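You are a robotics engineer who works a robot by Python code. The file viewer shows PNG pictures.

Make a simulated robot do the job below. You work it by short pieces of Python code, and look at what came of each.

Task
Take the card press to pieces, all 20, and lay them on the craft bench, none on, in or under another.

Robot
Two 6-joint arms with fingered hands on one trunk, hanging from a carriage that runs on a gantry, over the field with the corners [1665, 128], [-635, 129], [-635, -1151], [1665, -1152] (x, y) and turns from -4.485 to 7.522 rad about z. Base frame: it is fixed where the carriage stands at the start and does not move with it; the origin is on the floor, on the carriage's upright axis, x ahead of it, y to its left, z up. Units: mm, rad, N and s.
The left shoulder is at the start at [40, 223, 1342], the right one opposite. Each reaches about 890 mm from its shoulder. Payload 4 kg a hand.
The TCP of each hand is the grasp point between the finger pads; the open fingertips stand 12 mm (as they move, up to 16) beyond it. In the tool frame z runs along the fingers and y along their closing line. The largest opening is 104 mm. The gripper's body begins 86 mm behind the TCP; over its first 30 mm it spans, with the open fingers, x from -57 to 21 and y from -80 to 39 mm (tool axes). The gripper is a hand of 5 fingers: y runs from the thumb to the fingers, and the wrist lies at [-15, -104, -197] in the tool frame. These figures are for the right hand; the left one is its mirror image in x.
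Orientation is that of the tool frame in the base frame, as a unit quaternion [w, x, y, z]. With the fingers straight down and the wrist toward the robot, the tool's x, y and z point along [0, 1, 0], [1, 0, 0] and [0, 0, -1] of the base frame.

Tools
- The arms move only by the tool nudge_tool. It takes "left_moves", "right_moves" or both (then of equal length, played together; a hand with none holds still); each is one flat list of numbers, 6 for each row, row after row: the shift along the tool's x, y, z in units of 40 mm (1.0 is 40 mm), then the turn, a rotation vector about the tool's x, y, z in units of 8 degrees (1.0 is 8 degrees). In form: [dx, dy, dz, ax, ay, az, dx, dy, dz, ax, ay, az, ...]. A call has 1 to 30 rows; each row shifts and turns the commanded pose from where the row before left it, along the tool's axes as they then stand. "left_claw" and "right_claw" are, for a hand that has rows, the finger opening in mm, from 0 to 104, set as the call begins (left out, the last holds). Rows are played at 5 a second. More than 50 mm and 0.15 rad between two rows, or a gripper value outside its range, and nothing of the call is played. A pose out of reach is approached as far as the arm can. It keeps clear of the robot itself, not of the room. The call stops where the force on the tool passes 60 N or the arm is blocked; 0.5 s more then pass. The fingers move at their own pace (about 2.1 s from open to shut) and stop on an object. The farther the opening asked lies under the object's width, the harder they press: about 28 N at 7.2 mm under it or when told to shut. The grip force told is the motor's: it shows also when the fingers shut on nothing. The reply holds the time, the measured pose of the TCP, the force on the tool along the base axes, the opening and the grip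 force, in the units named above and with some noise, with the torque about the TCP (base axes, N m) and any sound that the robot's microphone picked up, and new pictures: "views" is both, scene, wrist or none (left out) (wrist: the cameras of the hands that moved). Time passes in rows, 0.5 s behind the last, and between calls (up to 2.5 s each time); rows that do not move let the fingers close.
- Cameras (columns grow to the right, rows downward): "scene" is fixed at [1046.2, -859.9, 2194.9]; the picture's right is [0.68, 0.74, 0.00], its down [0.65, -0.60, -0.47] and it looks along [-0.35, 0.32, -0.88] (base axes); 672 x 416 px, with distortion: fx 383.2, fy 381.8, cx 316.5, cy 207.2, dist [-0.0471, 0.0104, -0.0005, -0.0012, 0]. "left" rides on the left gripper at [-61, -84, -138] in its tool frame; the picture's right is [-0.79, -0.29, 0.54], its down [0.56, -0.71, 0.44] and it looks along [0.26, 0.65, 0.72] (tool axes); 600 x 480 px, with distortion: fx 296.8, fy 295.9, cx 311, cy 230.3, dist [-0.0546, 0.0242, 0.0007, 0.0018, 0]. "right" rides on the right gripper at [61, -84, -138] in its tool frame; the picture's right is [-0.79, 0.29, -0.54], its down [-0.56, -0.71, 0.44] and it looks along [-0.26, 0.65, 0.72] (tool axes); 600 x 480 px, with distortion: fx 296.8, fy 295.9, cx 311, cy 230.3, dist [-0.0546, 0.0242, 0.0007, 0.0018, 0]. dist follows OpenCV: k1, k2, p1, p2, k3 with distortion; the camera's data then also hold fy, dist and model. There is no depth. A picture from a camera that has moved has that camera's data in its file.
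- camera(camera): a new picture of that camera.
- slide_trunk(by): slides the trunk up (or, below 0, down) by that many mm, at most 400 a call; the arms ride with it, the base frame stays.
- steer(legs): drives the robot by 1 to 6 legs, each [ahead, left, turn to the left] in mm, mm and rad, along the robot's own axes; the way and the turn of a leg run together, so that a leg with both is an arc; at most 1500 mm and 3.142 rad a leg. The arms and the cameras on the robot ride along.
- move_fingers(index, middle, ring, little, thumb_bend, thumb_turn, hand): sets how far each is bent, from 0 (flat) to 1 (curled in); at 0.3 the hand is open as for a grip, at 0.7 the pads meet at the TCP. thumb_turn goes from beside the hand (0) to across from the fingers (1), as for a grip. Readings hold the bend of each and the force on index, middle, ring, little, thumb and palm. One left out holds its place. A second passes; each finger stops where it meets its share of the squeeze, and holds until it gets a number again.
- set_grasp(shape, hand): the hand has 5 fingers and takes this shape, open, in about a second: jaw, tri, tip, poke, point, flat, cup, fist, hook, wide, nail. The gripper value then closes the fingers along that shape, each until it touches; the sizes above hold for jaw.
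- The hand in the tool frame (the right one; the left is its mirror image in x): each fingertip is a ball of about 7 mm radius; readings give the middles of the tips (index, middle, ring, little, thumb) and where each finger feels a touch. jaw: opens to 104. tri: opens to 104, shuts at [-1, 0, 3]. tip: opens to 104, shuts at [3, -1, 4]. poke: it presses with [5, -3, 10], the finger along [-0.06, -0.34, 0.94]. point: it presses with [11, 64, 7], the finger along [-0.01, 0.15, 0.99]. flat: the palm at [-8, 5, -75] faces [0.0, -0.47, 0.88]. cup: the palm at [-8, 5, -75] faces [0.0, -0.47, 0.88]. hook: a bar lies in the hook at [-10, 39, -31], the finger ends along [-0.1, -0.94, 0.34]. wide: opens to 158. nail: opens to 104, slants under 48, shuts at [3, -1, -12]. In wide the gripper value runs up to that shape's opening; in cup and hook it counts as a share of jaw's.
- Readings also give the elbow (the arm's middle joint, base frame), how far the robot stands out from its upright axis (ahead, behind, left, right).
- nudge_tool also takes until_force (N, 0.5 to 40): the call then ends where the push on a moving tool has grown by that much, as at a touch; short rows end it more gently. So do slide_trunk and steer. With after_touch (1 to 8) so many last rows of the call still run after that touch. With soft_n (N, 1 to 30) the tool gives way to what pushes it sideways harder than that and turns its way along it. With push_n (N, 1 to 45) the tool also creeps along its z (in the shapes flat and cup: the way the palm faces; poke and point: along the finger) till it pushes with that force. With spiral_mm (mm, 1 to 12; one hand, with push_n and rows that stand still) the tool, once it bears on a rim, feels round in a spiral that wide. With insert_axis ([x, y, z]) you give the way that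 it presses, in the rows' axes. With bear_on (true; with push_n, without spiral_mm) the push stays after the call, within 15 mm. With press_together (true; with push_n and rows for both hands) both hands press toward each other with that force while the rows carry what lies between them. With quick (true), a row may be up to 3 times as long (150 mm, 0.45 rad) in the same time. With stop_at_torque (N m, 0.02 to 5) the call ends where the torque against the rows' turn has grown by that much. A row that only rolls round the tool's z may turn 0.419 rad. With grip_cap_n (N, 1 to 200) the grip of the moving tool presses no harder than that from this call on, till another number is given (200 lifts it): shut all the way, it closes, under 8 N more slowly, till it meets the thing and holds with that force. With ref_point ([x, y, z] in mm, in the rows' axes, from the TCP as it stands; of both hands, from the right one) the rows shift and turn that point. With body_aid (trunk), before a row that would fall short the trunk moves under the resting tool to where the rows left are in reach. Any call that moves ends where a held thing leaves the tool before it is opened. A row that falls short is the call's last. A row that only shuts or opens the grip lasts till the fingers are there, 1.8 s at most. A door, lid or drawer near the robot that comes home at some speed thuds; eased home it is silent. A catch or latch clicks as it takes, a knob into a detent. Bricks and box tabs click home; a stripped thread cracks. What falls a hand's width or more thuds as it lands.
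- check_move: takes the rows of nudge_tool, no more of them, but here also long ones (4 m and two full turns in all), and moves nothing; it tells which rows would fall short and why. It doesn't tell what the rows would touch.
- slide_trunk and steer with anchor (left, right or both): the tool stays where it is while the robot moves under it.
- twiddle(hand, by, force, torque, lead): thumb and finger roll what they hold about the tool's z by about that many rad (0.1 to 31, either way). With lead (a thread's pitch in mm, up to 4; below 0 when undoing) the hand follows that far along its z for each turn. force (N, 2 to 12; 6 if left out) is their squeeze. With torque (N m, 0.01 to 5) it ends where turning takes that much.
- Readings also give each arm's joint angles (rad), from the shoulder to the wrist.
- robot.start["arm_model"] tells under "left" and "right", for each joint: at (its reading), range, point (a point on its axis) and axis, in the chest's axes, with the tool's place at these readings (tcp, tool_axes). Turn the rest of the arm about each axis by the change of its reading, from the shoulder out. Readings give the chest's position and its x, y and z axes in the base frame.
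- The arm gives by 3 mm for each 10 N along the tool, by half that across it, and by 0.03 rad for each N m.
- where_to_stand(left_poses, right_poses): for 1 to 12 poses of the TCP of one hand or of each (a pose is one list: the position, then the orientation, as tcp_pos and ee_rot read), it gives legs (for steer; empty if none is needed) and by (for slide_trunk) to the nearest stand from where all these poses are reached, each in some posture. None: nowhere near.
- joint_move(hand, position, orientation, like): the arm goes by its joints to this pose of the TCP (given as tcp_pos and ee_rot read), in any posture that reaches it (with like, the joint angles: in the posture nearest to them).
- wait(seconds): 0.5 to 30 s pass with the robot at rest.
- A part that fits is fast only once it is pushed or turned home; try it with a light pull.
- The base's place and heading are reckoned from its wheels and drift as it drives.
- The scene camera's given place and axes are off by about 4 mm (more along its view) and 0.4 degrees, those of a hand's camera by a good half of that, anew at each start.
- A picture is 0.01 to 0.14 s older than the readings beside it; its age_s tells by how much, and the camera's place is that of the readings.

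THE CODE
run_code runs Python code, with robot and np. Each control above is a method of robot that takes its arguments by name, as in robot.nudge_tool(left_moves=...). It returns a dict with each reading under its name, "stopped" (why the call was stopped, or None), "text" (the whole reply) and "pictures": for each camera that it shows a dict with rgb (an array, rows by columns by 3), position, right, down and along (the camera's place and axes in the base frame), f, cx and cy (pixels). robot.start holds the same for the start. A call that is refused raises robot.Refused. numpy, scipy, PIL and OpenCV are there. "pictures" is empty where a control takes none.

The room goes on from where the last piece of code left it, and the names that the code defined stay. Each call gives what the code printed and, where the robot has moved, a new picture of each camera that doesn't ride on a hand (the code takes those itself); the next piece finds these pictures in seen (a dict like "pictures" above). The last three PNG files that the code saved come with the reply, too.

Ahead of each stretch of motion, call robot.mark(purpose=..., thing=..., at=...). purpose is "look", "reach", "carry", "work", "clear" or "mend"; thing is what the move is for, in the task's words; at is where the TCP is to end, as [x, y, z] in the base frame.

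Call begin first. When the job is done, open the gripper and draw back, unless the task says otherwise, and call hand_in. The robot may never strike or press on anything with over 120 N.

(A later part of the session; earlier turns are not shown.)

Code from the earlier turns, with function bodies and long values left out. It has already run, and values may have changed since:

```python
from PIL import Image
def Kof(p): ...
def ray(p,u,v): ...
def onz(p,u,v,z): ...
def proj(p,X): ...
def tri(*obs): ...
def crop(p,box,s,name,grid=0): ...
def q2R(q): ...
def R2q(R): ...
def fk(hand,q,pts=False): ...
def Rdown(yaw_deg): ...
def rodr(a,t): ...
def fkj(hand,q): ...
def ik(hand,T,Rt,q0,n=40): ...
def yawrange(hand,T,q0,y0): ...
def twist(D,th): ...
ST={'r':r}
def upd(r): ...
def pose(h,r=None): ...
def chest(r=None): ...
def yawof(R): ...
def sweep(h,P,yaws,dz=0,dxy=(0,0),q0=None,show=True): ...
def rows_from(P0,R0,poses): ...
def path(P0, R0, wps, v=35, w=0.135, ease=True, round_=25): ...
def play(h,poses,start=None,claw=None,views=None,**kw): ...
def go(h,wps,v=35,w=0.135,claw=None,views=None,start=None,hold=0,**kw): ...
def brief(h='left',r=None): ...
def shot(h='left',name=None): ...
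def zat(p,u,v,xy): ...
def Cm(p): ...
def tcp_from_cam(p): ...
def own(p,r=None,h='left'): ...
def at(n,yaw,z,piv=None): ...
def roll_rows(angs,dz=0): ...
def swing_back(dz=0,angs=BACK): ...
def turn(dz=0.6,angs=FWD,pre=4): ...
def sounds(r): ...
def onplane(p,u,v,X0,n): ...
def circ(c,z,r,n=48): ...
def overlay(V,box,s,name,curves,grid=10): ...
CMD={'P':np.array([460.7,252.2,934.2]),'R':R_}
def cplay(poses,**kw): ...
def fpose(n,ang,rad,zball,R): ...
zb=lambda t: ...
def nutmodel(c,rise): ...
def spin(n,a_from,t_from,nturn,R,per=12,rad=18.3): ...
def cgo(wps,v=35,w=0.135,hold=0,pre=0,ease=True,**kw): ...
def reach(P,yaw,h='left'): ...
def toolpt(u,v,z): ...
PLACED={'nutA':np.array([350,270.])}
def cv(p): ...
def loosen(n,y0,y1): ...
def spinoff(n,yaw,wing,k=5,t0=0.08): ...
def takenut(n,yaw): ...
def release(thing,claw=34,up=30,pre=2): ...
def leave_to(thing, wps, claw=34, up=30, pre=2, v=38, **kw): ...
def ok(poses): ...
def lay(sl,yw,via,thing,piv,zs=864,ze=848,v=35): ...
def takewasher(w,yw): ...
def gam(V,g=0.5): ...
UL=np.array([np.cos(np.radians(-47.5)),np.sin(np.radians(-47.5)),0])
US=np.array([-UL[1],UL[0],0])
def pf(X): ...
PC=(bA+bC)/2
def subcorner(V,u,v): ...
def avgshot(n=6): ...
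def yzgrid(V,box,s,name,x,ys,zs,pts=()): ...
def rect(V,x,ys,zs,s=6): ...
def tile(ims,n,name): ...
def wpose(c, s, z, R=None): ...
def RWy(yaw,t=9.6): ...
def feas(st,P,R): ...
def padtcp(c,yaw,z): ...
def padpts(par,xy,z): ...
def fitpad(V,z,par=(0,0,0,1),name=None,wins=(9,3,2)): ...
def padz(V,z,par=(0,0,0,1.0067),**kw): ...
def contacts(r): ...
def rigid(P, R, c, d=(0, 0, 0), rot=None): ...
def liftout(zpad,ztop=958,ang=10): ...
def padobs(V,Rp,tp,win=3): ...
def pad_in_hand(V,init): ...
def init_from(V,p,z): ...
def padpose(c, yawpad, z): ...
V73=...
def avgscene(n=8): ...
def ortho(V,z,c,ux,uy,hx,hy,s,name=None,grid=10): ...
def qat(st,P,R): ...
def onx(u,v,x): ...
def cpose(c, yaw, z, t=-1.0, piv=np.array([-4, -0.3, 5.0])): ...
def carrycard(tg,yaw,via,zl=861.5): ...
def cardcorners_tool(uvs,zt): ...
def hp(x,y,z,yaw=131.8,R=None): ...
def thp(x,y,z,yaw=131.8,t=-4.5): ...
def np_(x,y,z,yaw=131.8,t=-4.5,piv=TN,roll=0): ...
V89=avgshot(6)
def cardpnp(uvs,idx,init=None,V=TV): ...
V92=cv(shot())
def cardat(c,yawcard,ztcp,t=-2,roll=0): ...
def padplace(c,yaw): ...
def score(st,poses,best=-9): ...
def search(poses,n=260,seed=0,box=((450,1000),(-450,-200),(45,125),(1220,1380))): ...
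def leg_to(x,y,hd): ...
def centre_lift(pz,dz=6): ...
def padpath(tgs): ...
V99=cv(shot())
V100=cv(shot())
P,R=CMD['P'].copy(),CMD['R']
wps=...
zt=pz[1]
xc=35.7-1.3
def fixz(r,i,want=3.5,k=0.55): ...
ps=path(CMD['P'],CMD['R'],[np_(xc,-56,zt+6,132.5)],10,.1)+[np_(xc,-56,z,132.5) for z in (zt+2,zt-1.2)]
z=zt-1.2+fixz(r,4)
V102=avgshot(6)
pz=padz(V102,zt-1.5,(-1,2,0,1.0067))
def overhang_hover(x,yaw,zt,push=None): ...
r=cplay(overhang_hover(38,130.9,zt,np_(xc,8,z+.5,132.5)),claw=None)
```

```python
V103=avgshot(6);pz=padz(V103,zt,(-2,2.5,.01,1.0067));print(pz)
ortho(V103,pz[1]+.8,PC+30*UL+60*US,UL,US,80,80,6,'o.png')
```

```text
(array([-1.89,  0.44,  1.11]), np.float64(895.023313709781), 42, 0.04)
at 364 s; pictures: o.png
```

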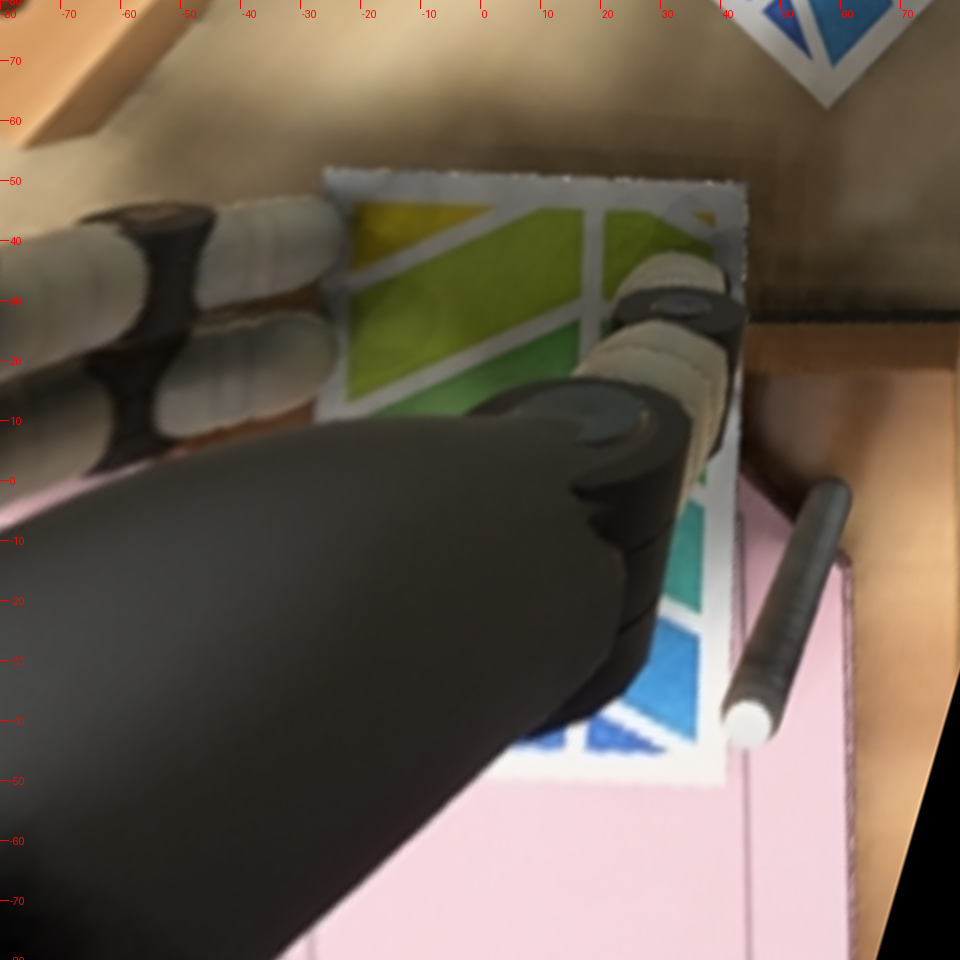

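```python
def deep_pinch(x,y,yaw,zc,t=-3.5):
    Rg=RWy(yaw,t);pp=(PC+x*UL+y*US+[0,0,zc]-Rg@np.array([0,0,-12.]),Rg)
    P,R=CMD['P'].copy(),CMD['R']
    if ST['r']['left_width']<78:
        r=cplay([(P+[0,0,1],R),(np.r_[pp[0][:2],P[2]+2],Rg),(np.r_[pp[0][:2],P[2]+2],Rg)],claw=86);print('open',r['left_width'])
        if r['left_width']<76: return r
    r=cplay([(pp[0]+[0,0,d],Rg) for d in (22,11,3,0)]);print(r['left_finger forces'],r['left_width'])
    if max(r['left_finger forces'])>.6: return r
    return cplay([pp]*4,claw=52,grip_cap_n=4)
r=deep_pinch(38.7,95.5,130.4,895.4);brief();print(r['left_fingertips'],r.get('left_touch'))
V104=cv(shot());crop(V104,(150,150,450,430),3.5,'c.png',10)
```

```text
open 85.1
[0.0, 0.1, 0.1, 0.0, 0.0, 0.0] 85.1
t 368.4 P [655.  257.7 884.1] yaw 130.1 z [-0.04  0.05 -1.  ] w 52.7 grip 3.8 F [-0.4, 0.7, 0.6] T [0.02, -0.03, 0.0] ff [3.7, 0.0, 0.0, 0.0, 3.7, 0.0]
[[-9.5, 34.8, 4.2], [9.5, 30.5, 5.3], [26.8, -5.2, -61.1], [41.9, -9.0, -66.2], [0.4, -34.3, 3.0]] [[-9.7, 36.1, -12.0], None, None, None, [-0.4, -34.3, -15.8]]
at 368 s; pictures: scene, c.png
```

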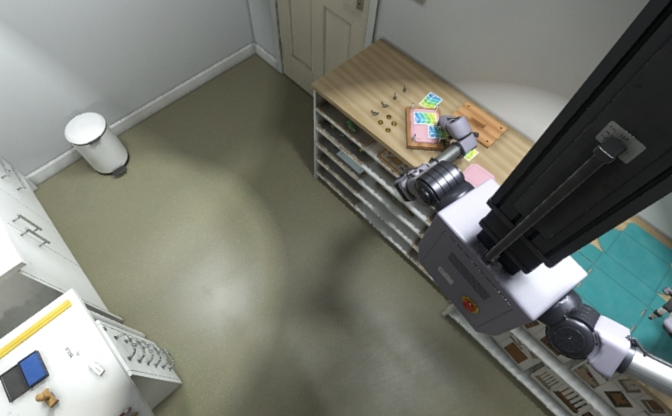

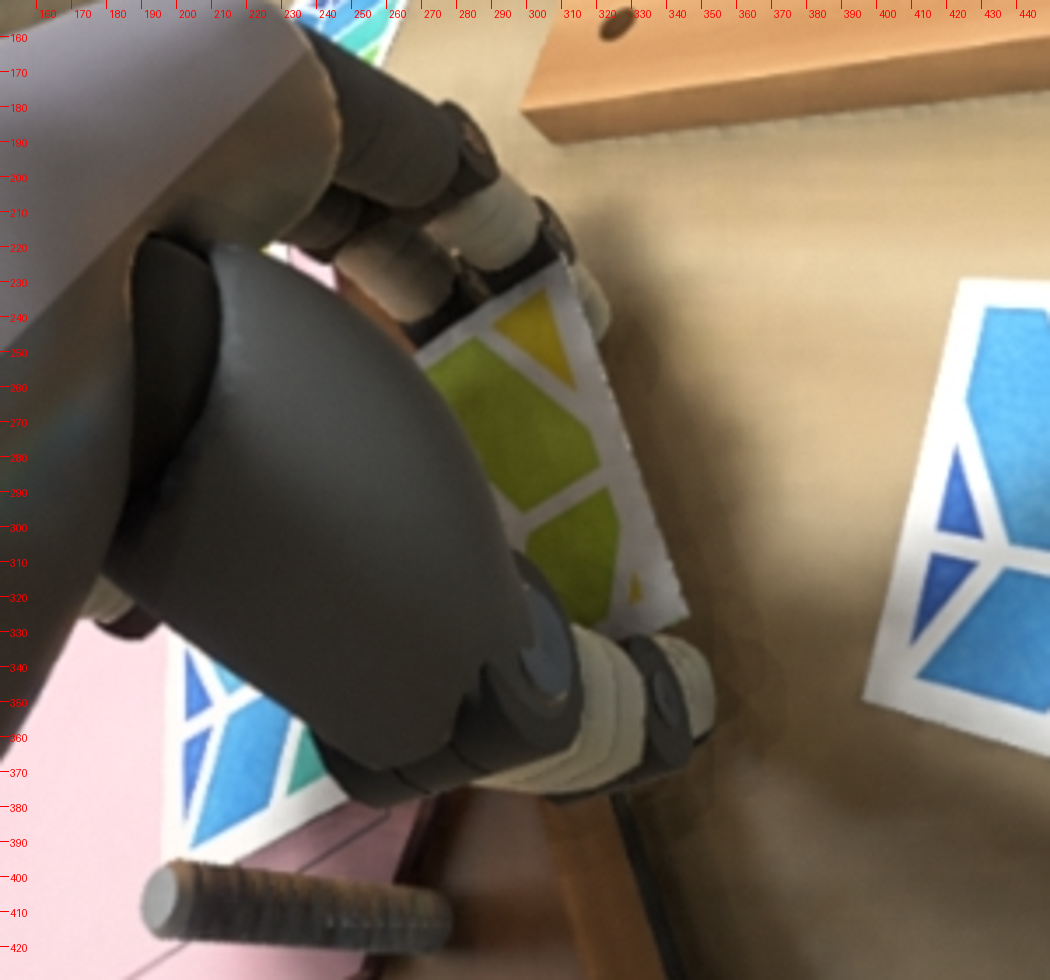

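```python
x,C,e=cardpnp([(310,222),(346.3,325.3),(191.5,398)],[0,1,2],np.array([0,0,0,35,0,-13.]));print(C,[pf(CMD['P']+CMD['R']@c).round(1) for c in list(C)+[x[3:]]])
robot.mark(purpose='carry',thing='third card',at=[792.,185.,876.])
P,R=CMD['P'].copy(),CMD['R']
r=cplay([(P+[0,0,5]+2*US,R),(P+[0,0,13]+10*US-2*UL,R)]);brief();print(r['left_fingertips'],r.get('left_touch'))
V105=cv(shot());crop(V105,(150,150,450,430),3.5,'c.png',10)
```

```text
[[-15.   40.3  -7. ]
 [-12.2 -30.1  -8.3]
 [ 87.3 -26.  -16.8]
 [ 84.5  44.4 -15.5]] [array([ -1.3, 112. , 892.9]), array([ 68.9, 106.6, 889.9]), array([ 61.7,   7.3, 898.6]), array([ -8.5,  12.7, 901.6]), array([ 30.2,  59.6, 895.7])]
t 369.3 P [661.7 265.7 897.2] yaw 130.1 z [-0.04  0.05 -1.  ] w 52.7 grip 3.7 F [-0.3, -0.2, -0.4] T [0.02, 0.03, -0.01] ff [3.7, 0.1, 0.0, 0.0, 3.6, 0.0]
[[-9.5, 34.8, 4.2], [9.5, 30.5, 5.3], [26.8, -5.2, -61.1], [41.9, -9.0, -66.2], [0.4, -34.3, 3.0]] [[-9.7, 35.5, -10.7], None, None, None, [-0.5, -33.8, -15.6]]
at 369 s; pictures: scene, c.png
```

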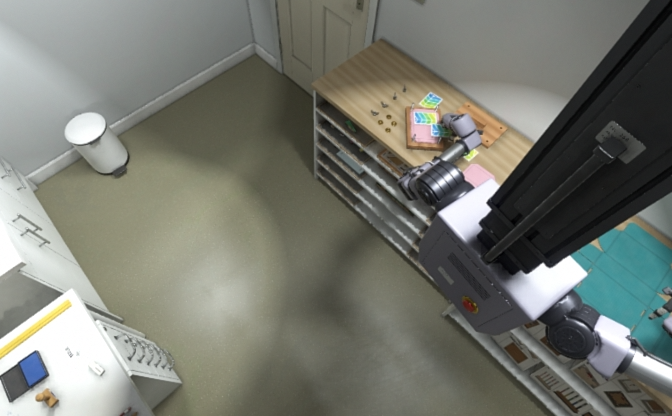

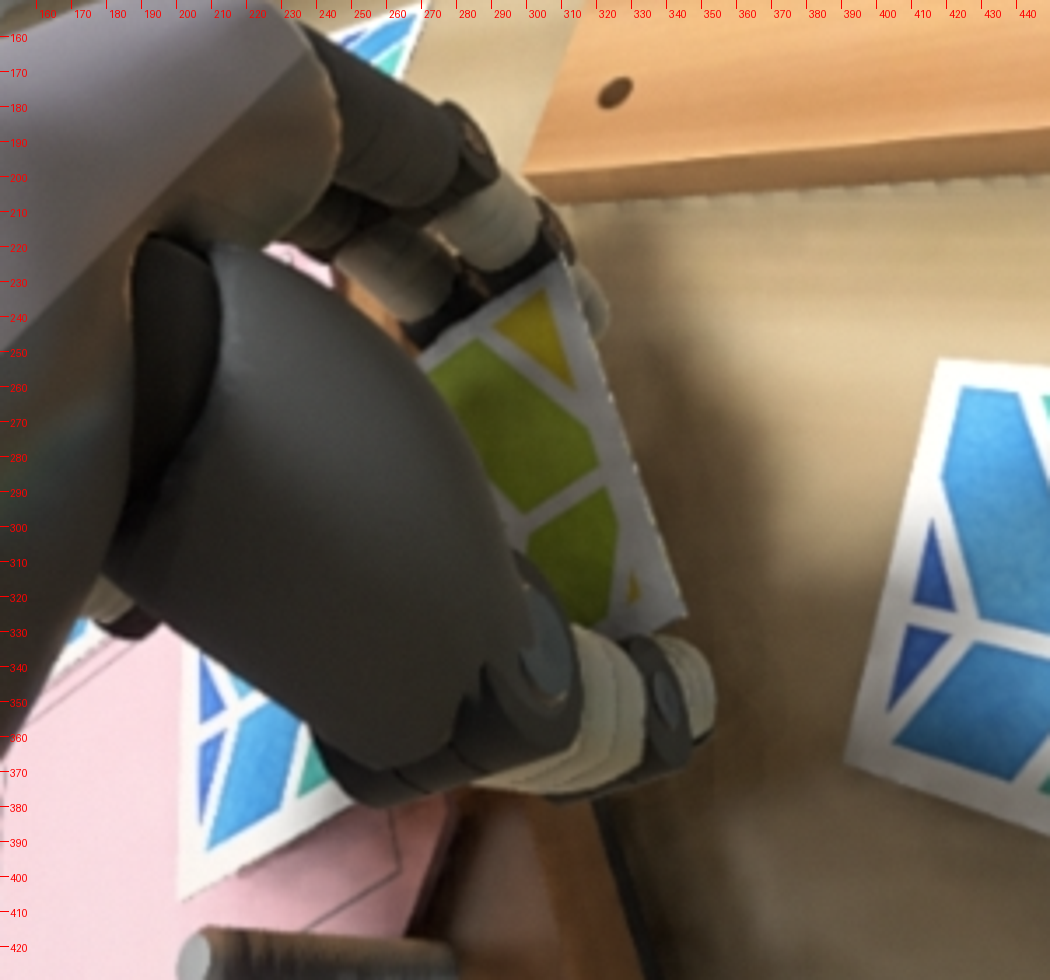

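```python
x,C,e=cardpnp([(309.7,222),(345.7,325.3),(200.5,407)],[0,1,2],x);print(C)
cc=np.array([36,3.5,-12.5]);skew=3.5
def cardat(c,yawcard,ztcp,t=-3.5,roll=0):
    R=RWy(yawcard+skew,t)@rodr([0,1,0],np.radians(roll));P=np.array([c[0],c[1],0.])-R@cc;P[2]=ztcp;return P,R
P,R=CMD['P'].copy(),CMD['R']
tg=(757,185)
wps=[(P+52*US+4*UL+[0,0,4],R),cardat((735,235),106,903),cardat((755,192),92,893,roll=-7),cardat(tg,90,883,t=-2,roll=-12)]
ps=path(P,R,wps,28,0.12)+[cardat(tg,90,877.5,t=-2,roll=-13)]
print(len(ps))
if ok(ps):
    r=cplay(ps);brief();print(r.get('left_touch'),r['left_joint angles'])
    V106=cv(shot());Image.fromarray(V106['rgb']).resize((1200,960),Image.BICUBIC).save('l.png')
```

```text
[[-16.   37.2 -10.4]
 [-14.7 -33.1 -15.7]
 [ 85.2 -31.4 -12.6]
 [ 83.9  38.9  -7.4]]
11
every row is in reach
t 371.7 P [794.6 183.4 878. ] yaw 93.4 z [ 0.22  0.04 -0.97] w 52.7 grip 3.2 F [0.8, -1.0, 0.0] T [0.01, 0.02, 0.05] ff [3.6, 0.1, 0.0, 0.1, 3.6, 0.0]
[[-9.4, 35.2, -10.6], None, None, None, [-0.7, -33.8, -15.9]] [-0.087, 0.473, 0.0, 1.861, 0.421, -1.035, 0.433]
at 372 s; pictures: scene, l.png
```

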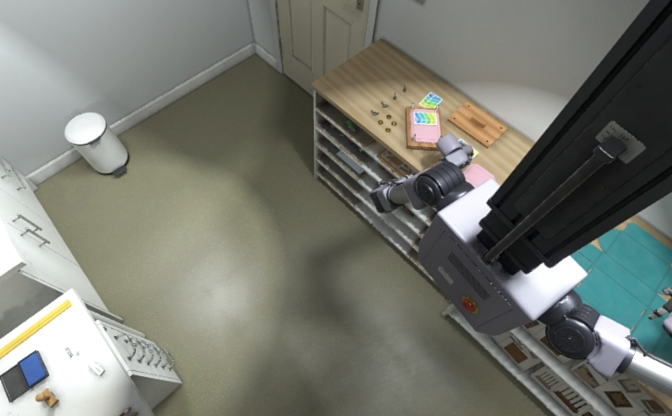

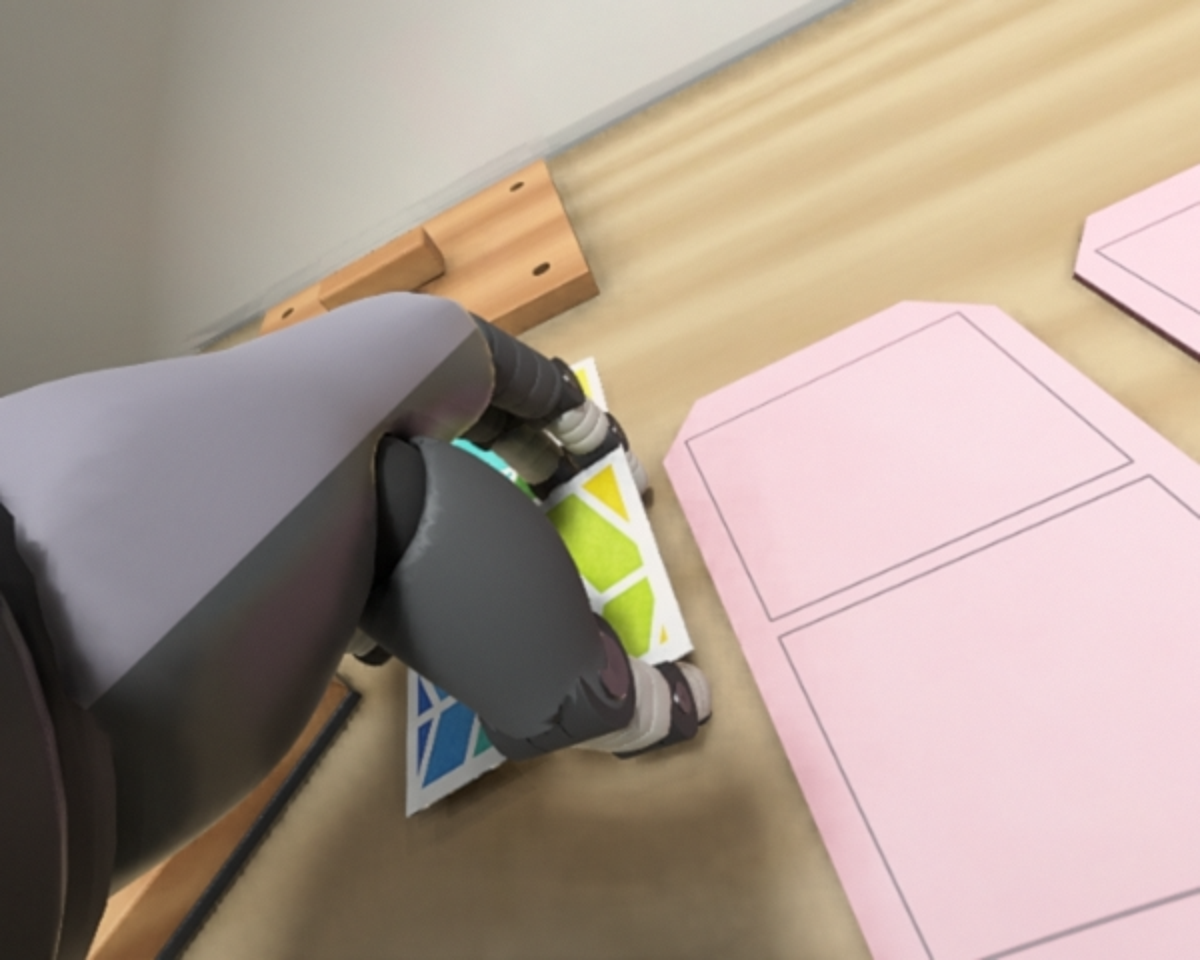

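```python
def release_card(thing):
    P,R=CMD['P'].copy(),CMD['R']
    robot.mark(purpose='clear',thing=thing,at=[float(P[0]),float(P[1]),float(P[2]+25)])
    r=cplay([(P-[0,0,1],R)]*4+[(P+[0,0,8],R),(P+[0,0,24],R)],claw=86,grip_cap_n=200);print(r['left_width'],r['left_finger forces'])
    return r
r=release_card('third card');V107=cv(shot());Image.fromarray(V107['rgb']).resize((1200,960),Image.BICUBIC).save('l.png')
robot.mark(purpose='reach',thing='fourth card',at=[float(v) for v in np_(-82,2,zt,132.5)[0]])
P,R=CMD['P'].copy(),CMD['R']
wps=[(np.array([750,190,945.]),RWy(102,-3)@rodr([0,1,0],np.radians(-7))),(np.array([660,205,962.]),RWy(118,-4)),np_(-62,2,940,131),np_(-81,2,920,132.5),np_(-82,2,zt+7,132.5)]
ps=path(P,R,wps,38,.13)
if ok(ps):
    r=cplay(ps,claw=44);brief();print(r['left_joint angles'])
    V108=avgshot(6);pz=padz(V108,zt,(-2,2.5,.01,1.0067));print(pz)
    ortho(V108,pz[1]+.8,PC-40*UL,UL,US,90,90,5.5,'o.png')
```

```text
86.4 [0.0, 0.0, 0.0, 0.0, 0.1, 0.0]
every row is in reach
t 376.2 P [481.  302.4 915.9] yaw 132.6 z [-0.05  0.06 -1.  ] w 43.4 grip 0.1 F [-0.1, 0.0, 0.0] T [-0.02, -0.03, -0.03] ff [0.0, 0.1, 0.0, 0.1, 0.1, 0.1]
[0.562, 0.654, 0.0, 0.822, 0.143, -0.881, 0.628]
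(array([-0.77,  5.01,  0.64]), np.float64(896.4219555309531), 40, 0.18)
at 376 s; pictures: scene, l.png, o.png
```

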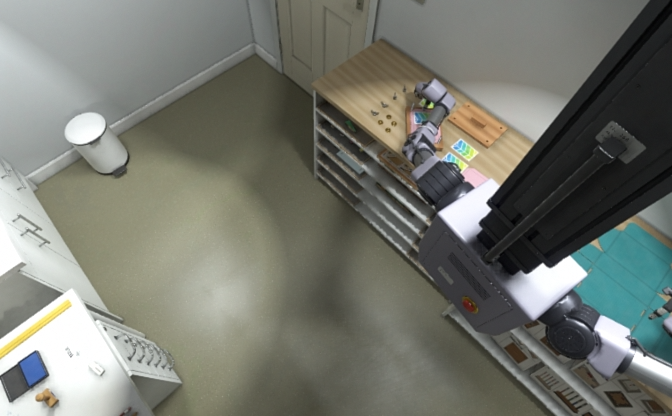

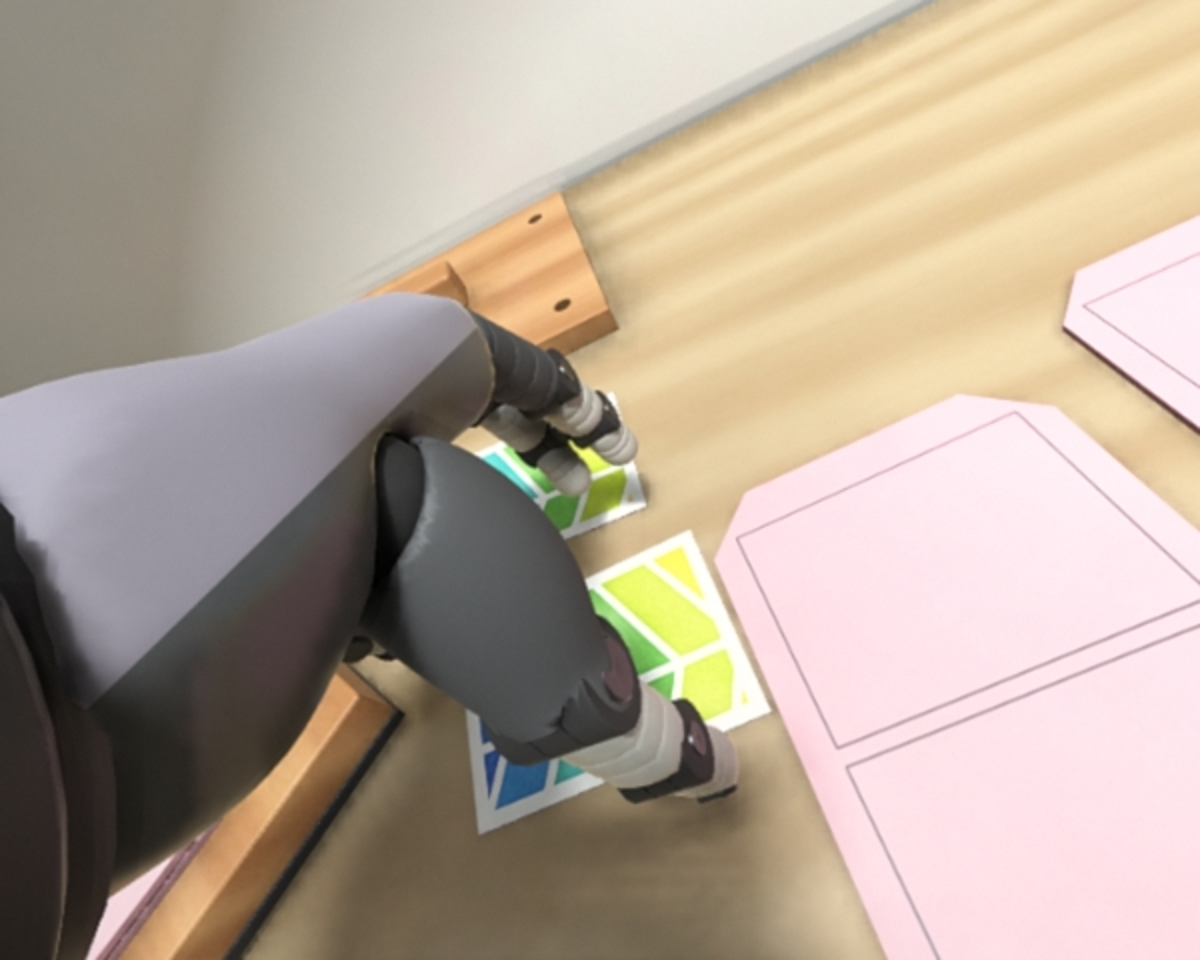

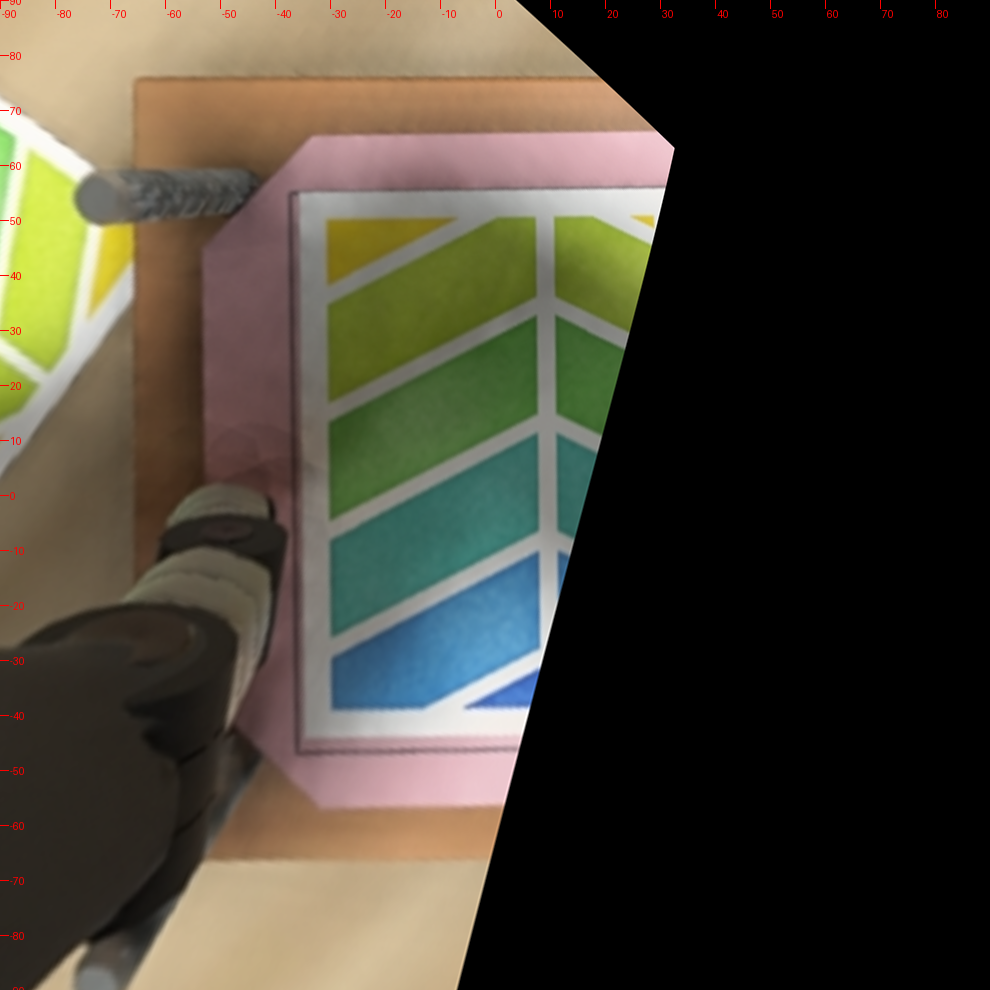

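```python
zt2=pz[1]
r=cplay([np_(-82,7,z,132.5) for z in (zt2+2,zt2-1.2)]);print(r['left_finger forces'],r['left_fingertips'][4],r.get('left_touch'))
z=zt2-1.2+fixz(r,4,3.0);print(z)
robot.mark(purpose='work',thing='fourth card',at=[float(v) for v in np_(-22,7,z,132.5)[0]])
r=cplay([np_(x_,7,z,132.5) for x_ in (-81,-76,-67,-56,-45,-34,-26,-22)]);brief();print(r['left_fingertips'][4],r.get('left_touch'))
V109=avgshot(6);pz=padz(V109,zt2-1.5,(1,3,0,1.0067));print(pz)
ortho(V109,pz[1]+.8,PC,UL,US,100,90,5,'o.png')
```

```text
[0.1, 0.1, 0.0, 0.0, 0.0, 0.0] [0.4, -29.3, 2.3] None
893.2219555309531
t 378.9 P [525.8 263.9 909.3] yaw 132.6 z [-0.05  0.06 -1.  ] w 44.5 grip 0.1 F [-0.7, 1.6, 3.4] T [-0.1, -0.05, 0.0] ff [0.0, 0.0, 0.0, 0.0, 3.3, 0.0]
[0.4, -29.3, 2.3] [None, None, None, None, [-3.5, -33.8, 12.5]]
(array([-0.19,  2.08,  0.55]), np.float64(893.8184662895844), 44, 0.01)
at 379 s; pictures: scene, o.png
```

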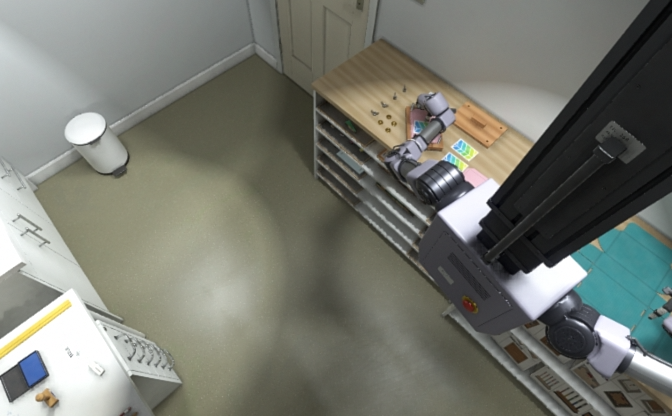

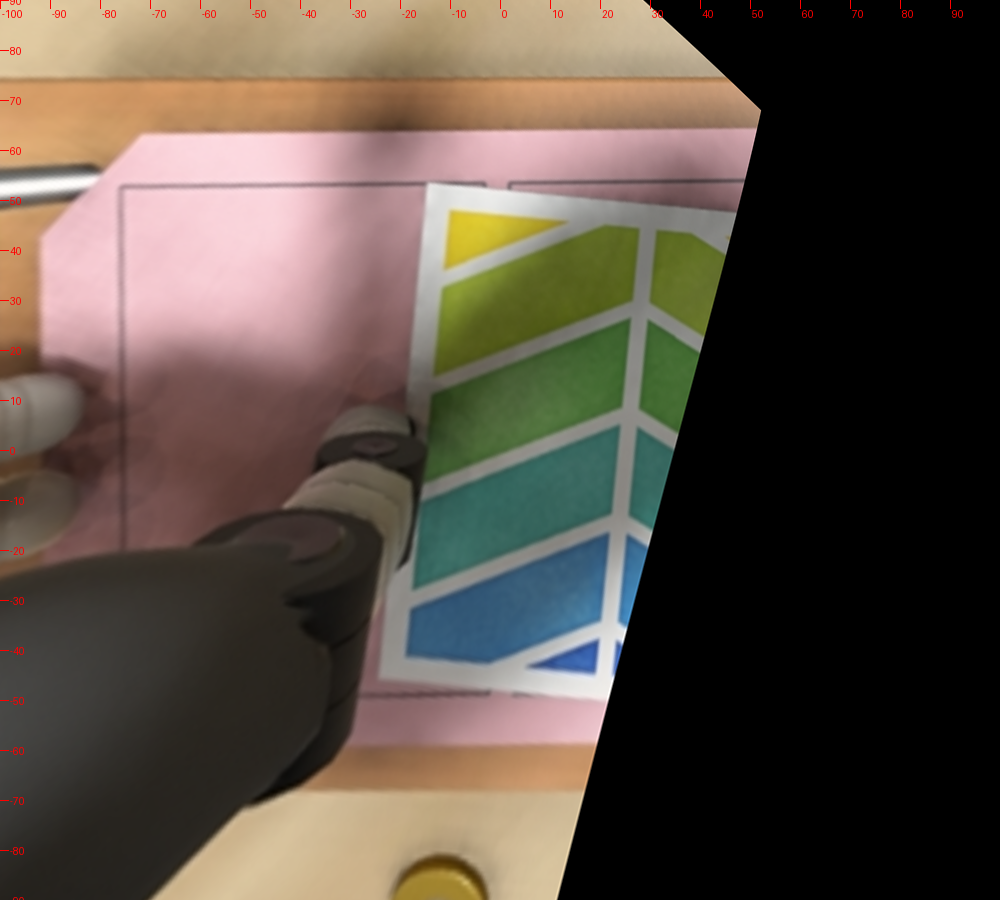

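```python
xc=20.5;z=893.0
robot.mark(purpose='work',thing='fourth card',at=[float(v) for v in np_(xc,6,z,132.5)[0]])
ps=[np_(*p,132.5) for p in [(-23,6,899),(-14,-10,902),(2,-33,902),(16,-51,901),(xc,-55,898),(xc,-55,z)]]
ps+=[np_(xc,y,z,132.5) for y in (-54,-49,-40,-29,-18,-7,1,6)]
r=cplay(ps);brief();print(r['left_fingertips'][4],r.get('left_touch'))
V110=avgshot(6);pz=padz(V110,893.5,(0,3,0,1.0067));print(pz)
ortho(V110,pz[1]+.8,PC+10*UL+30*US,UL,US,100,90,5,'o.png')
```

```text
t 382.4 P [553.4 231.1 909.5] yaw 132.2 z [-0.05  0.05 -1.  ] w 43.0 grip 0.0 F [-1.3, -1.6, 4.9] T [-0.09, -0.09, -0.03] ff [0.0, 0.0, 0.1, 0.0, 4.3, 0.1]
[1.1, -30.8, 2.2] [None, None, None, None, [-2.6, -34.0, 12.5]]
(array([-0.96,  2.75,  0.68]), np.float64(892.8893827086965), 50, 0.1)
at 382 s; pictures: scene, o.png
```

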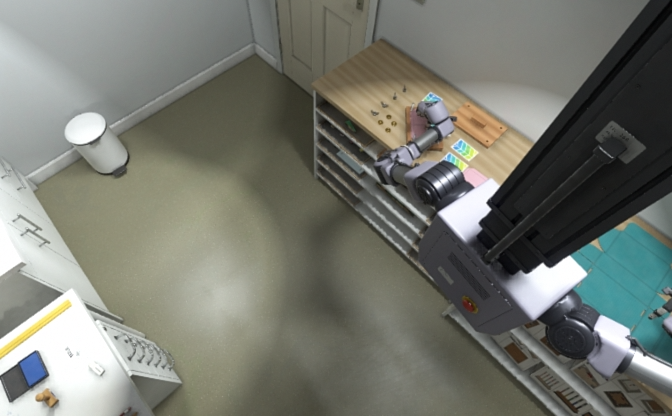

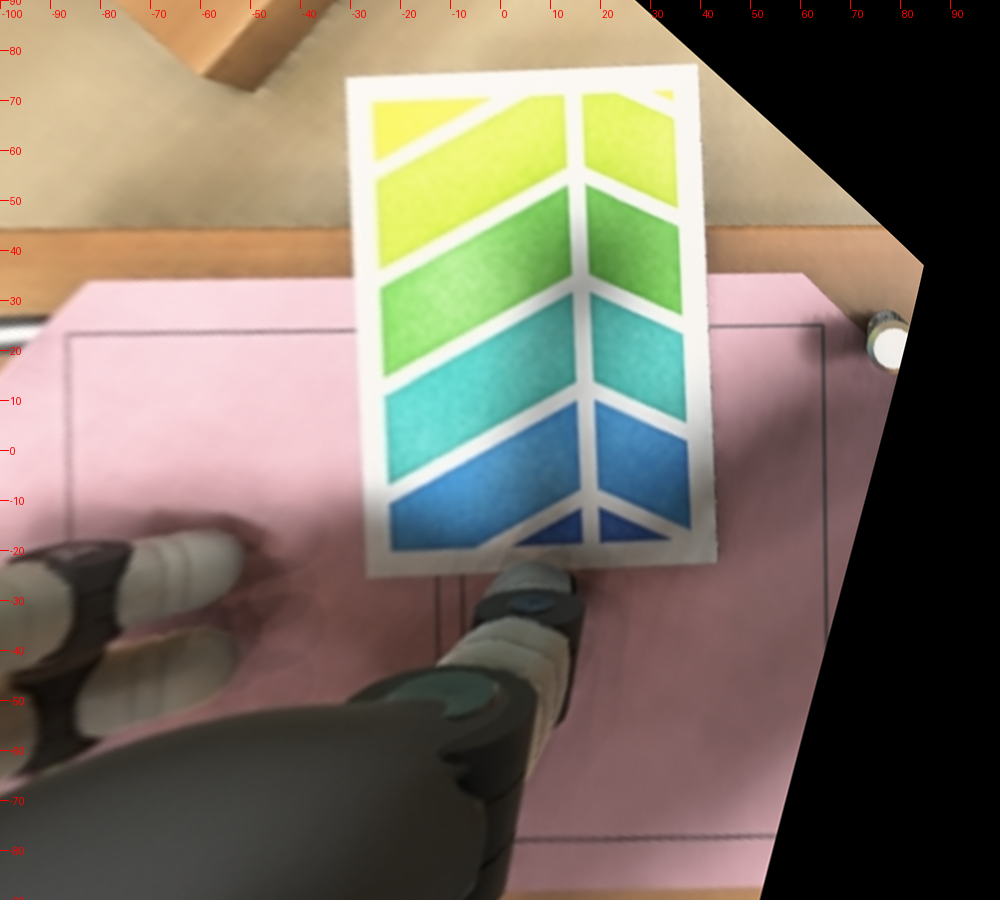

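```python
r=cplay([np_(xc,9.2,z+.4,132.5)])
robot.mark(purpose='reach',thing='fourth card',at=[float(v) for v in hp(14,95,883)[0]])
r=cplay(overhang_hover(13.8,135,zt),claw=86);brief()
V111=avgshot(6);pz=padz(V111,zt,(-2,2.5,.01,1.0067));print(pz)
ortho(V111,zt+.7,PC+10*UL+60*US,UL,US,80,80,6,'o.png')
```

```text
t 384.6 P [639.3 275.  912.7] yaw 134.8 z [-0.  0. -1.] w 86.1 grip 0.0 F [-0.7, 0.1, -0.1] T [-0.04, -0.02, -0.02] ff [0.1, 0.1, 0.0, 0.0, 0.0, 0.1]
(array([-2.88,  1.36,  0.84]), np.float64(895.6069215252154), 58, 0.19)
at 385 s; pictures: scene, o.png
```

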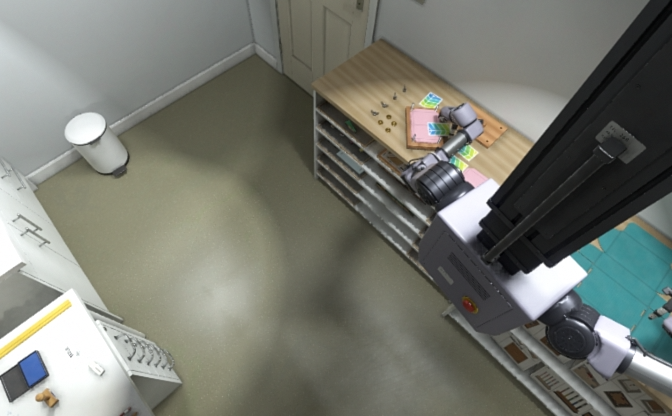

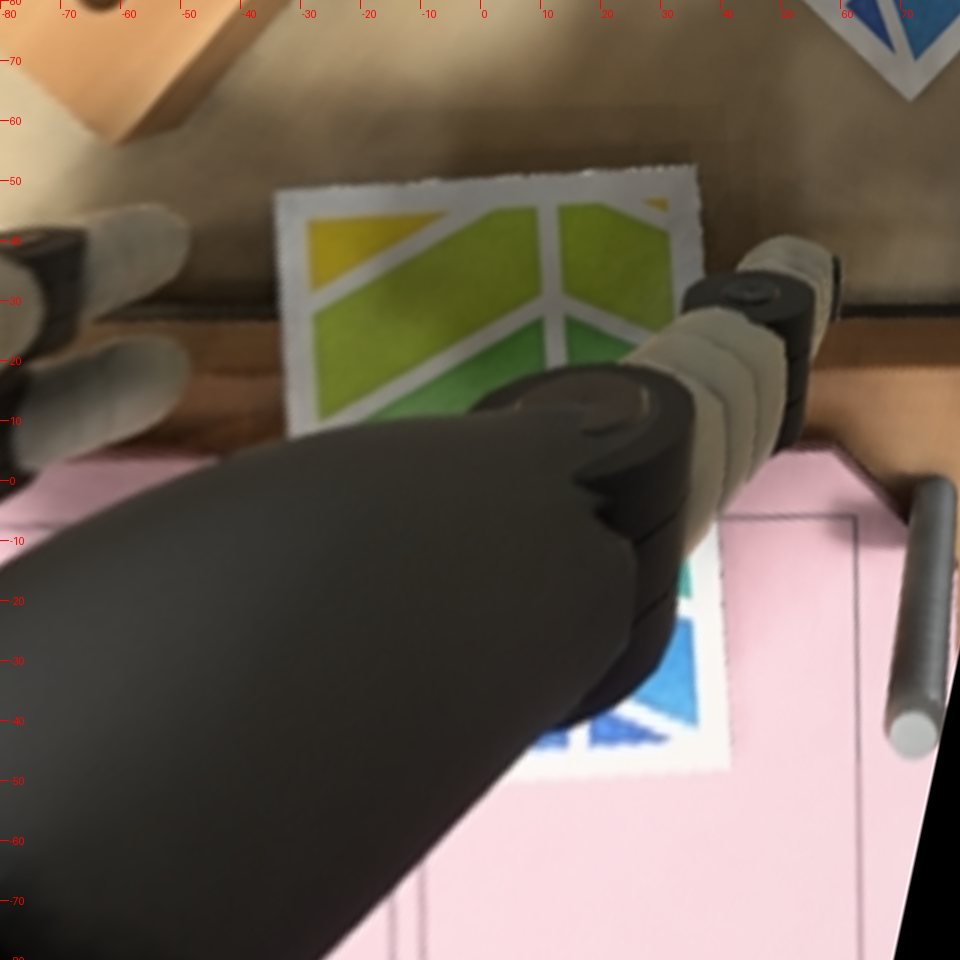

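```python
c3=np.array([onz(V107,u,v,860.8) for u,v in [(345.7,265.7),(384.7,356),(239.5,417)]]);print(c3.round(),'pad1 edge',onz(V107,400,395,863).round())
r=deep_pinch(11.7,96.6,135.8,895.6);brief();print(r['left_fingertips'],r.get('left_touch'))
def held(r):
    t=r.get('left_touch');f=r['left_finger forces']
    return bool(t) and t[4] is not None and f[4]>1.2 and -24<t[4][2]<-5 and any(t[i] is not None and -24<t[i][2]<-4 for i in (0,1))
if held(r):
    robot.mark(purpose='carry',thing='fourth card',at=[785.,98.,877.])
    P,R=CMD['P'].copy(),CMD['R']
    r=cplay([(P+[0,0,5]+2*US,R),(P+[0,0,13]+10*US,R)]);print(r.get('left_touch'),r['left_finger forces'])
V112=cv(shot());crop(V112,(150,150,450,430),3.5,'c.png',10)
```

```text
[[812. 219. 861.]
 [815. 149. 861.]
 [716. 145. 861.]] pad1 edge [815. 127. 863.]
[0.1, 0.1, 0.1, 0.1, 0.0, 0.0] 86.1
t 387.7 P [638.6 278.4 883.9] yaw 135.6 z [-0.05  0.04 -1.  ] w 52.7 grip 1.5 F [-0.5, 0.1, -0.2] T [0.03, -0.02, 0.02] ff [2.3, 0.1, 0.0, 0.0, 2.2, 0.0]
[[-9.0, 34.6, 3.3], [9.9, 31.1, 2.4], [27.4, -5.8, -62.4], [41.5, -8.8, -67.1], [0.4, -35.1, 2.7]] [[-10.3, 35.4, -10.9], None, None, None, [0.3, -33.6, -15.6]]
[[-9.8, 34.8, -9.5], None, None, None, [-0.2, -35.5, -16.9]] [3.1, 0.1, 0.0, 0.0, 3.2, 0.1]
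at 389 s; pictures: scene, c.png
```

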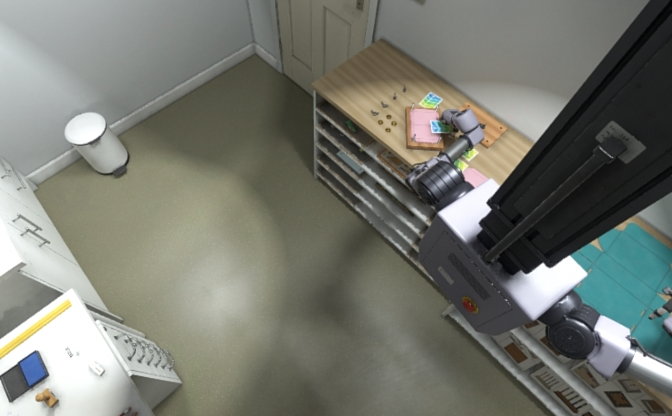

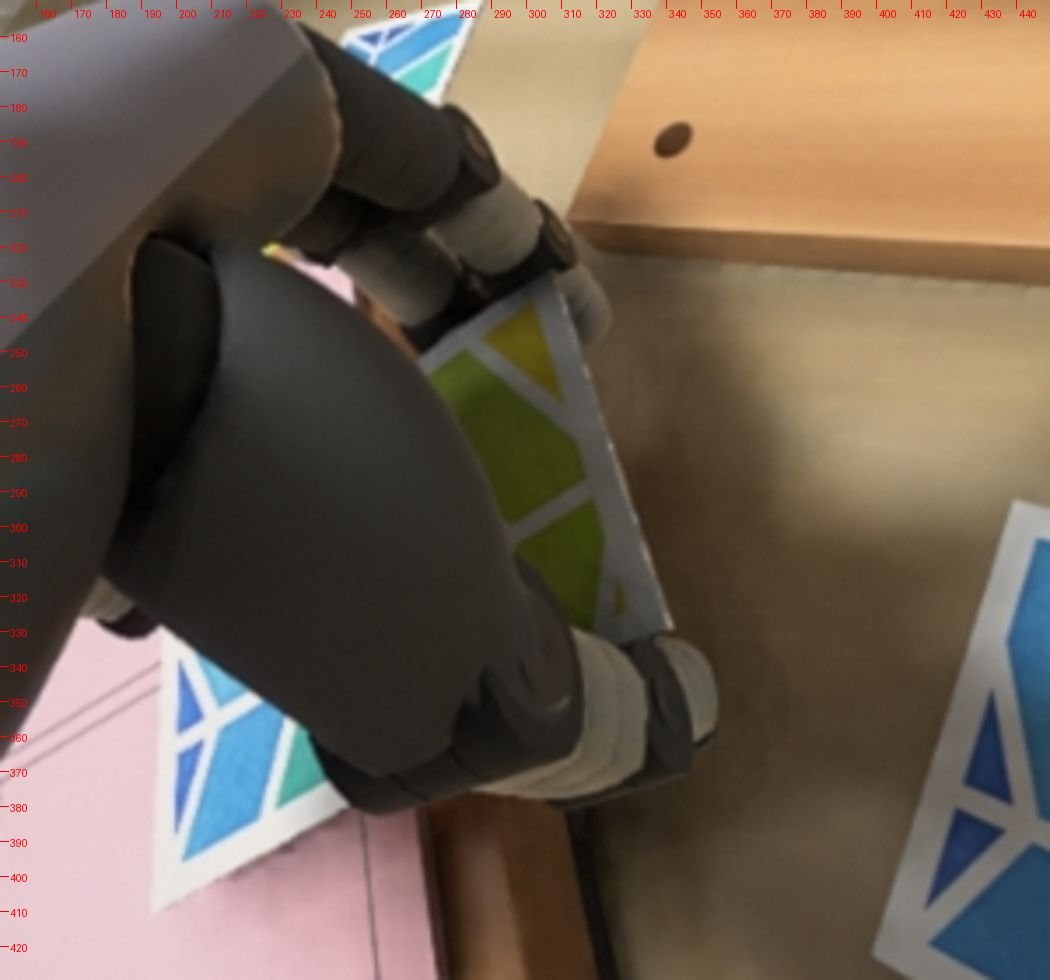

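```python
cc=np.array([39,3.5,-12.5]);skew=3.5
P,R=CMD['P'].copy(),CMD['R']
tg=(737,94)
wps=[(P+50*US+14*UL+[0,0,4],R),cardat((735,238),108,903),cardat((748,165),94,898,roll=-4),cardat((739,102),90,888,t=-2.5,roll=-10),cardat(tg,90,882,t=-2,roll=-12.5)]
ps=path(P,R,wps,30,0.12)+[cardat(tg,90,877.5,t=-2,roll=-13.5)]
print(len(ps))
if ok(ps):
    r=cplay(ps);brief();print(r.get('left_touch'),r['left_joint angles'])
    if held(r):
        r=release_card('fourth card')
    V113=avgshot(4);Image.fromarray(V113['rgb']).resize((1200,960),Image.BICUBIC).save('l.png')
```

```text
13
every row is in reach
t 391.7 P [778.7  93.9 877.4] yaw 93.4 z [ 0.23  0.04 -0.97] w 52.7 grip 2.0 F [-0.5, 1.0, 0.6] T [0.0, 0.02, 0.01] ff [2.3, 0.1, 0.0, 0.1, 2.4, 0.1]
[[-10.0, 34.6, -11.9], None, None, None, [0.5, -34.0, -16.5]] [-0.452, 0.677, 0.0, 2.077, 0.389, -0.845, 0.686]
84.5 [0.1, 0.0, 0.0, 0.0, 0.0, 0.1]
at 393 s; pictures: scene, l.png
```

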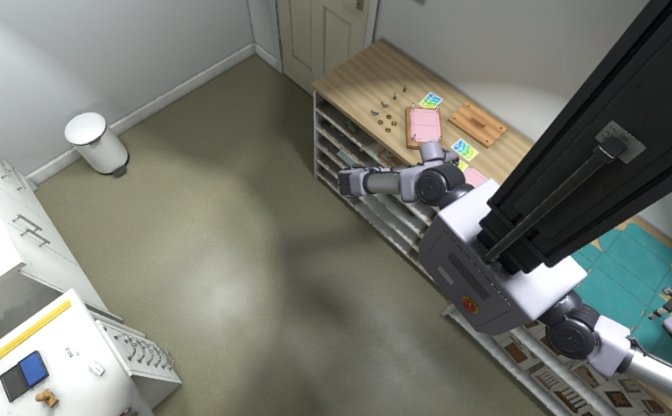

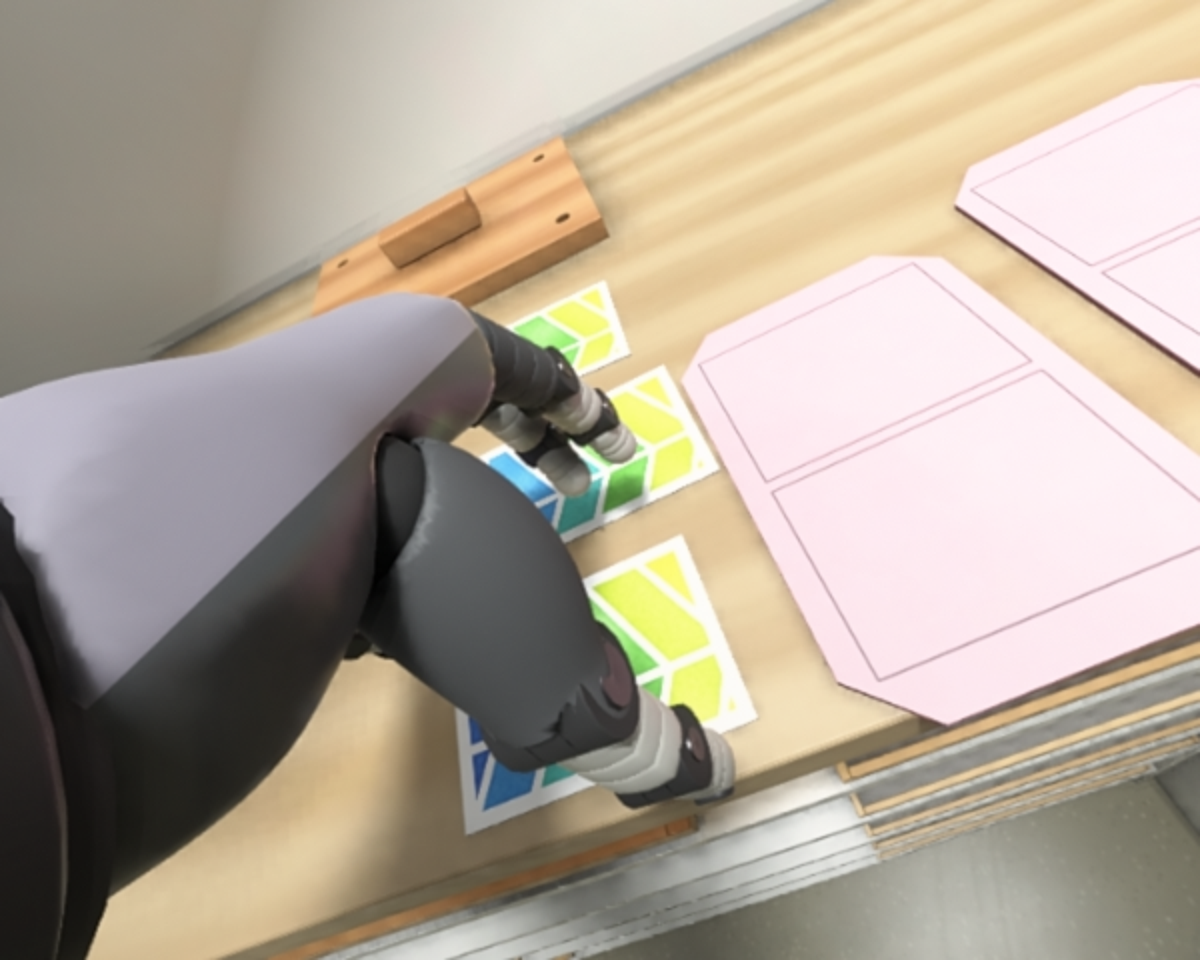

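```python
EX=np.array([1.,0,0]);EY=np.array([0,1.,0])
ortho(V113,861.5,(860,170),EX,EY,230,170,2.5,'o.png',20)
for nm,uv,z_ in [('pad1 near-left',(474,361.5),863),('pad1 near-left2',(419,342),863),('pad1 far-left',(341,190),863),('pad1 far',(436,128),863),('edge1',(458,357),860),('edge2',(200,447),860),('card4',(378.5,358.5),861),('card4b',(233,417),861),('card4c',(341,267.5),861)]:
    print(nm,onz(V113,*uv,z_).round(1))
ortho(V99,863,(960,170),EX,EY,230,170,2.5,'o2.png',20)
ortho(V73 if 'tcp' in V73 else cv(V73),863,(880,170),EX,EY,230,170,2.5,'o3.png',20)
```

```text
pad1 near-left [841.4  39.5 863. ]
pad1 near-left2 [819.8  58.6 863. ]
pad1 far-left [816.  202.7 863. ]
pad1 far [918.7 226.7 863. ]
edge1 [835.7  44.8 860. ]
edge2 [669.6  44.7 860. ]
card4 [794.3  58.4 861. ]
card4b [694.9  54.7 861. ]
card4c [791.9 127.8 861. ]
at 393 s; pictures: o.png, o2.png, o3.png
```

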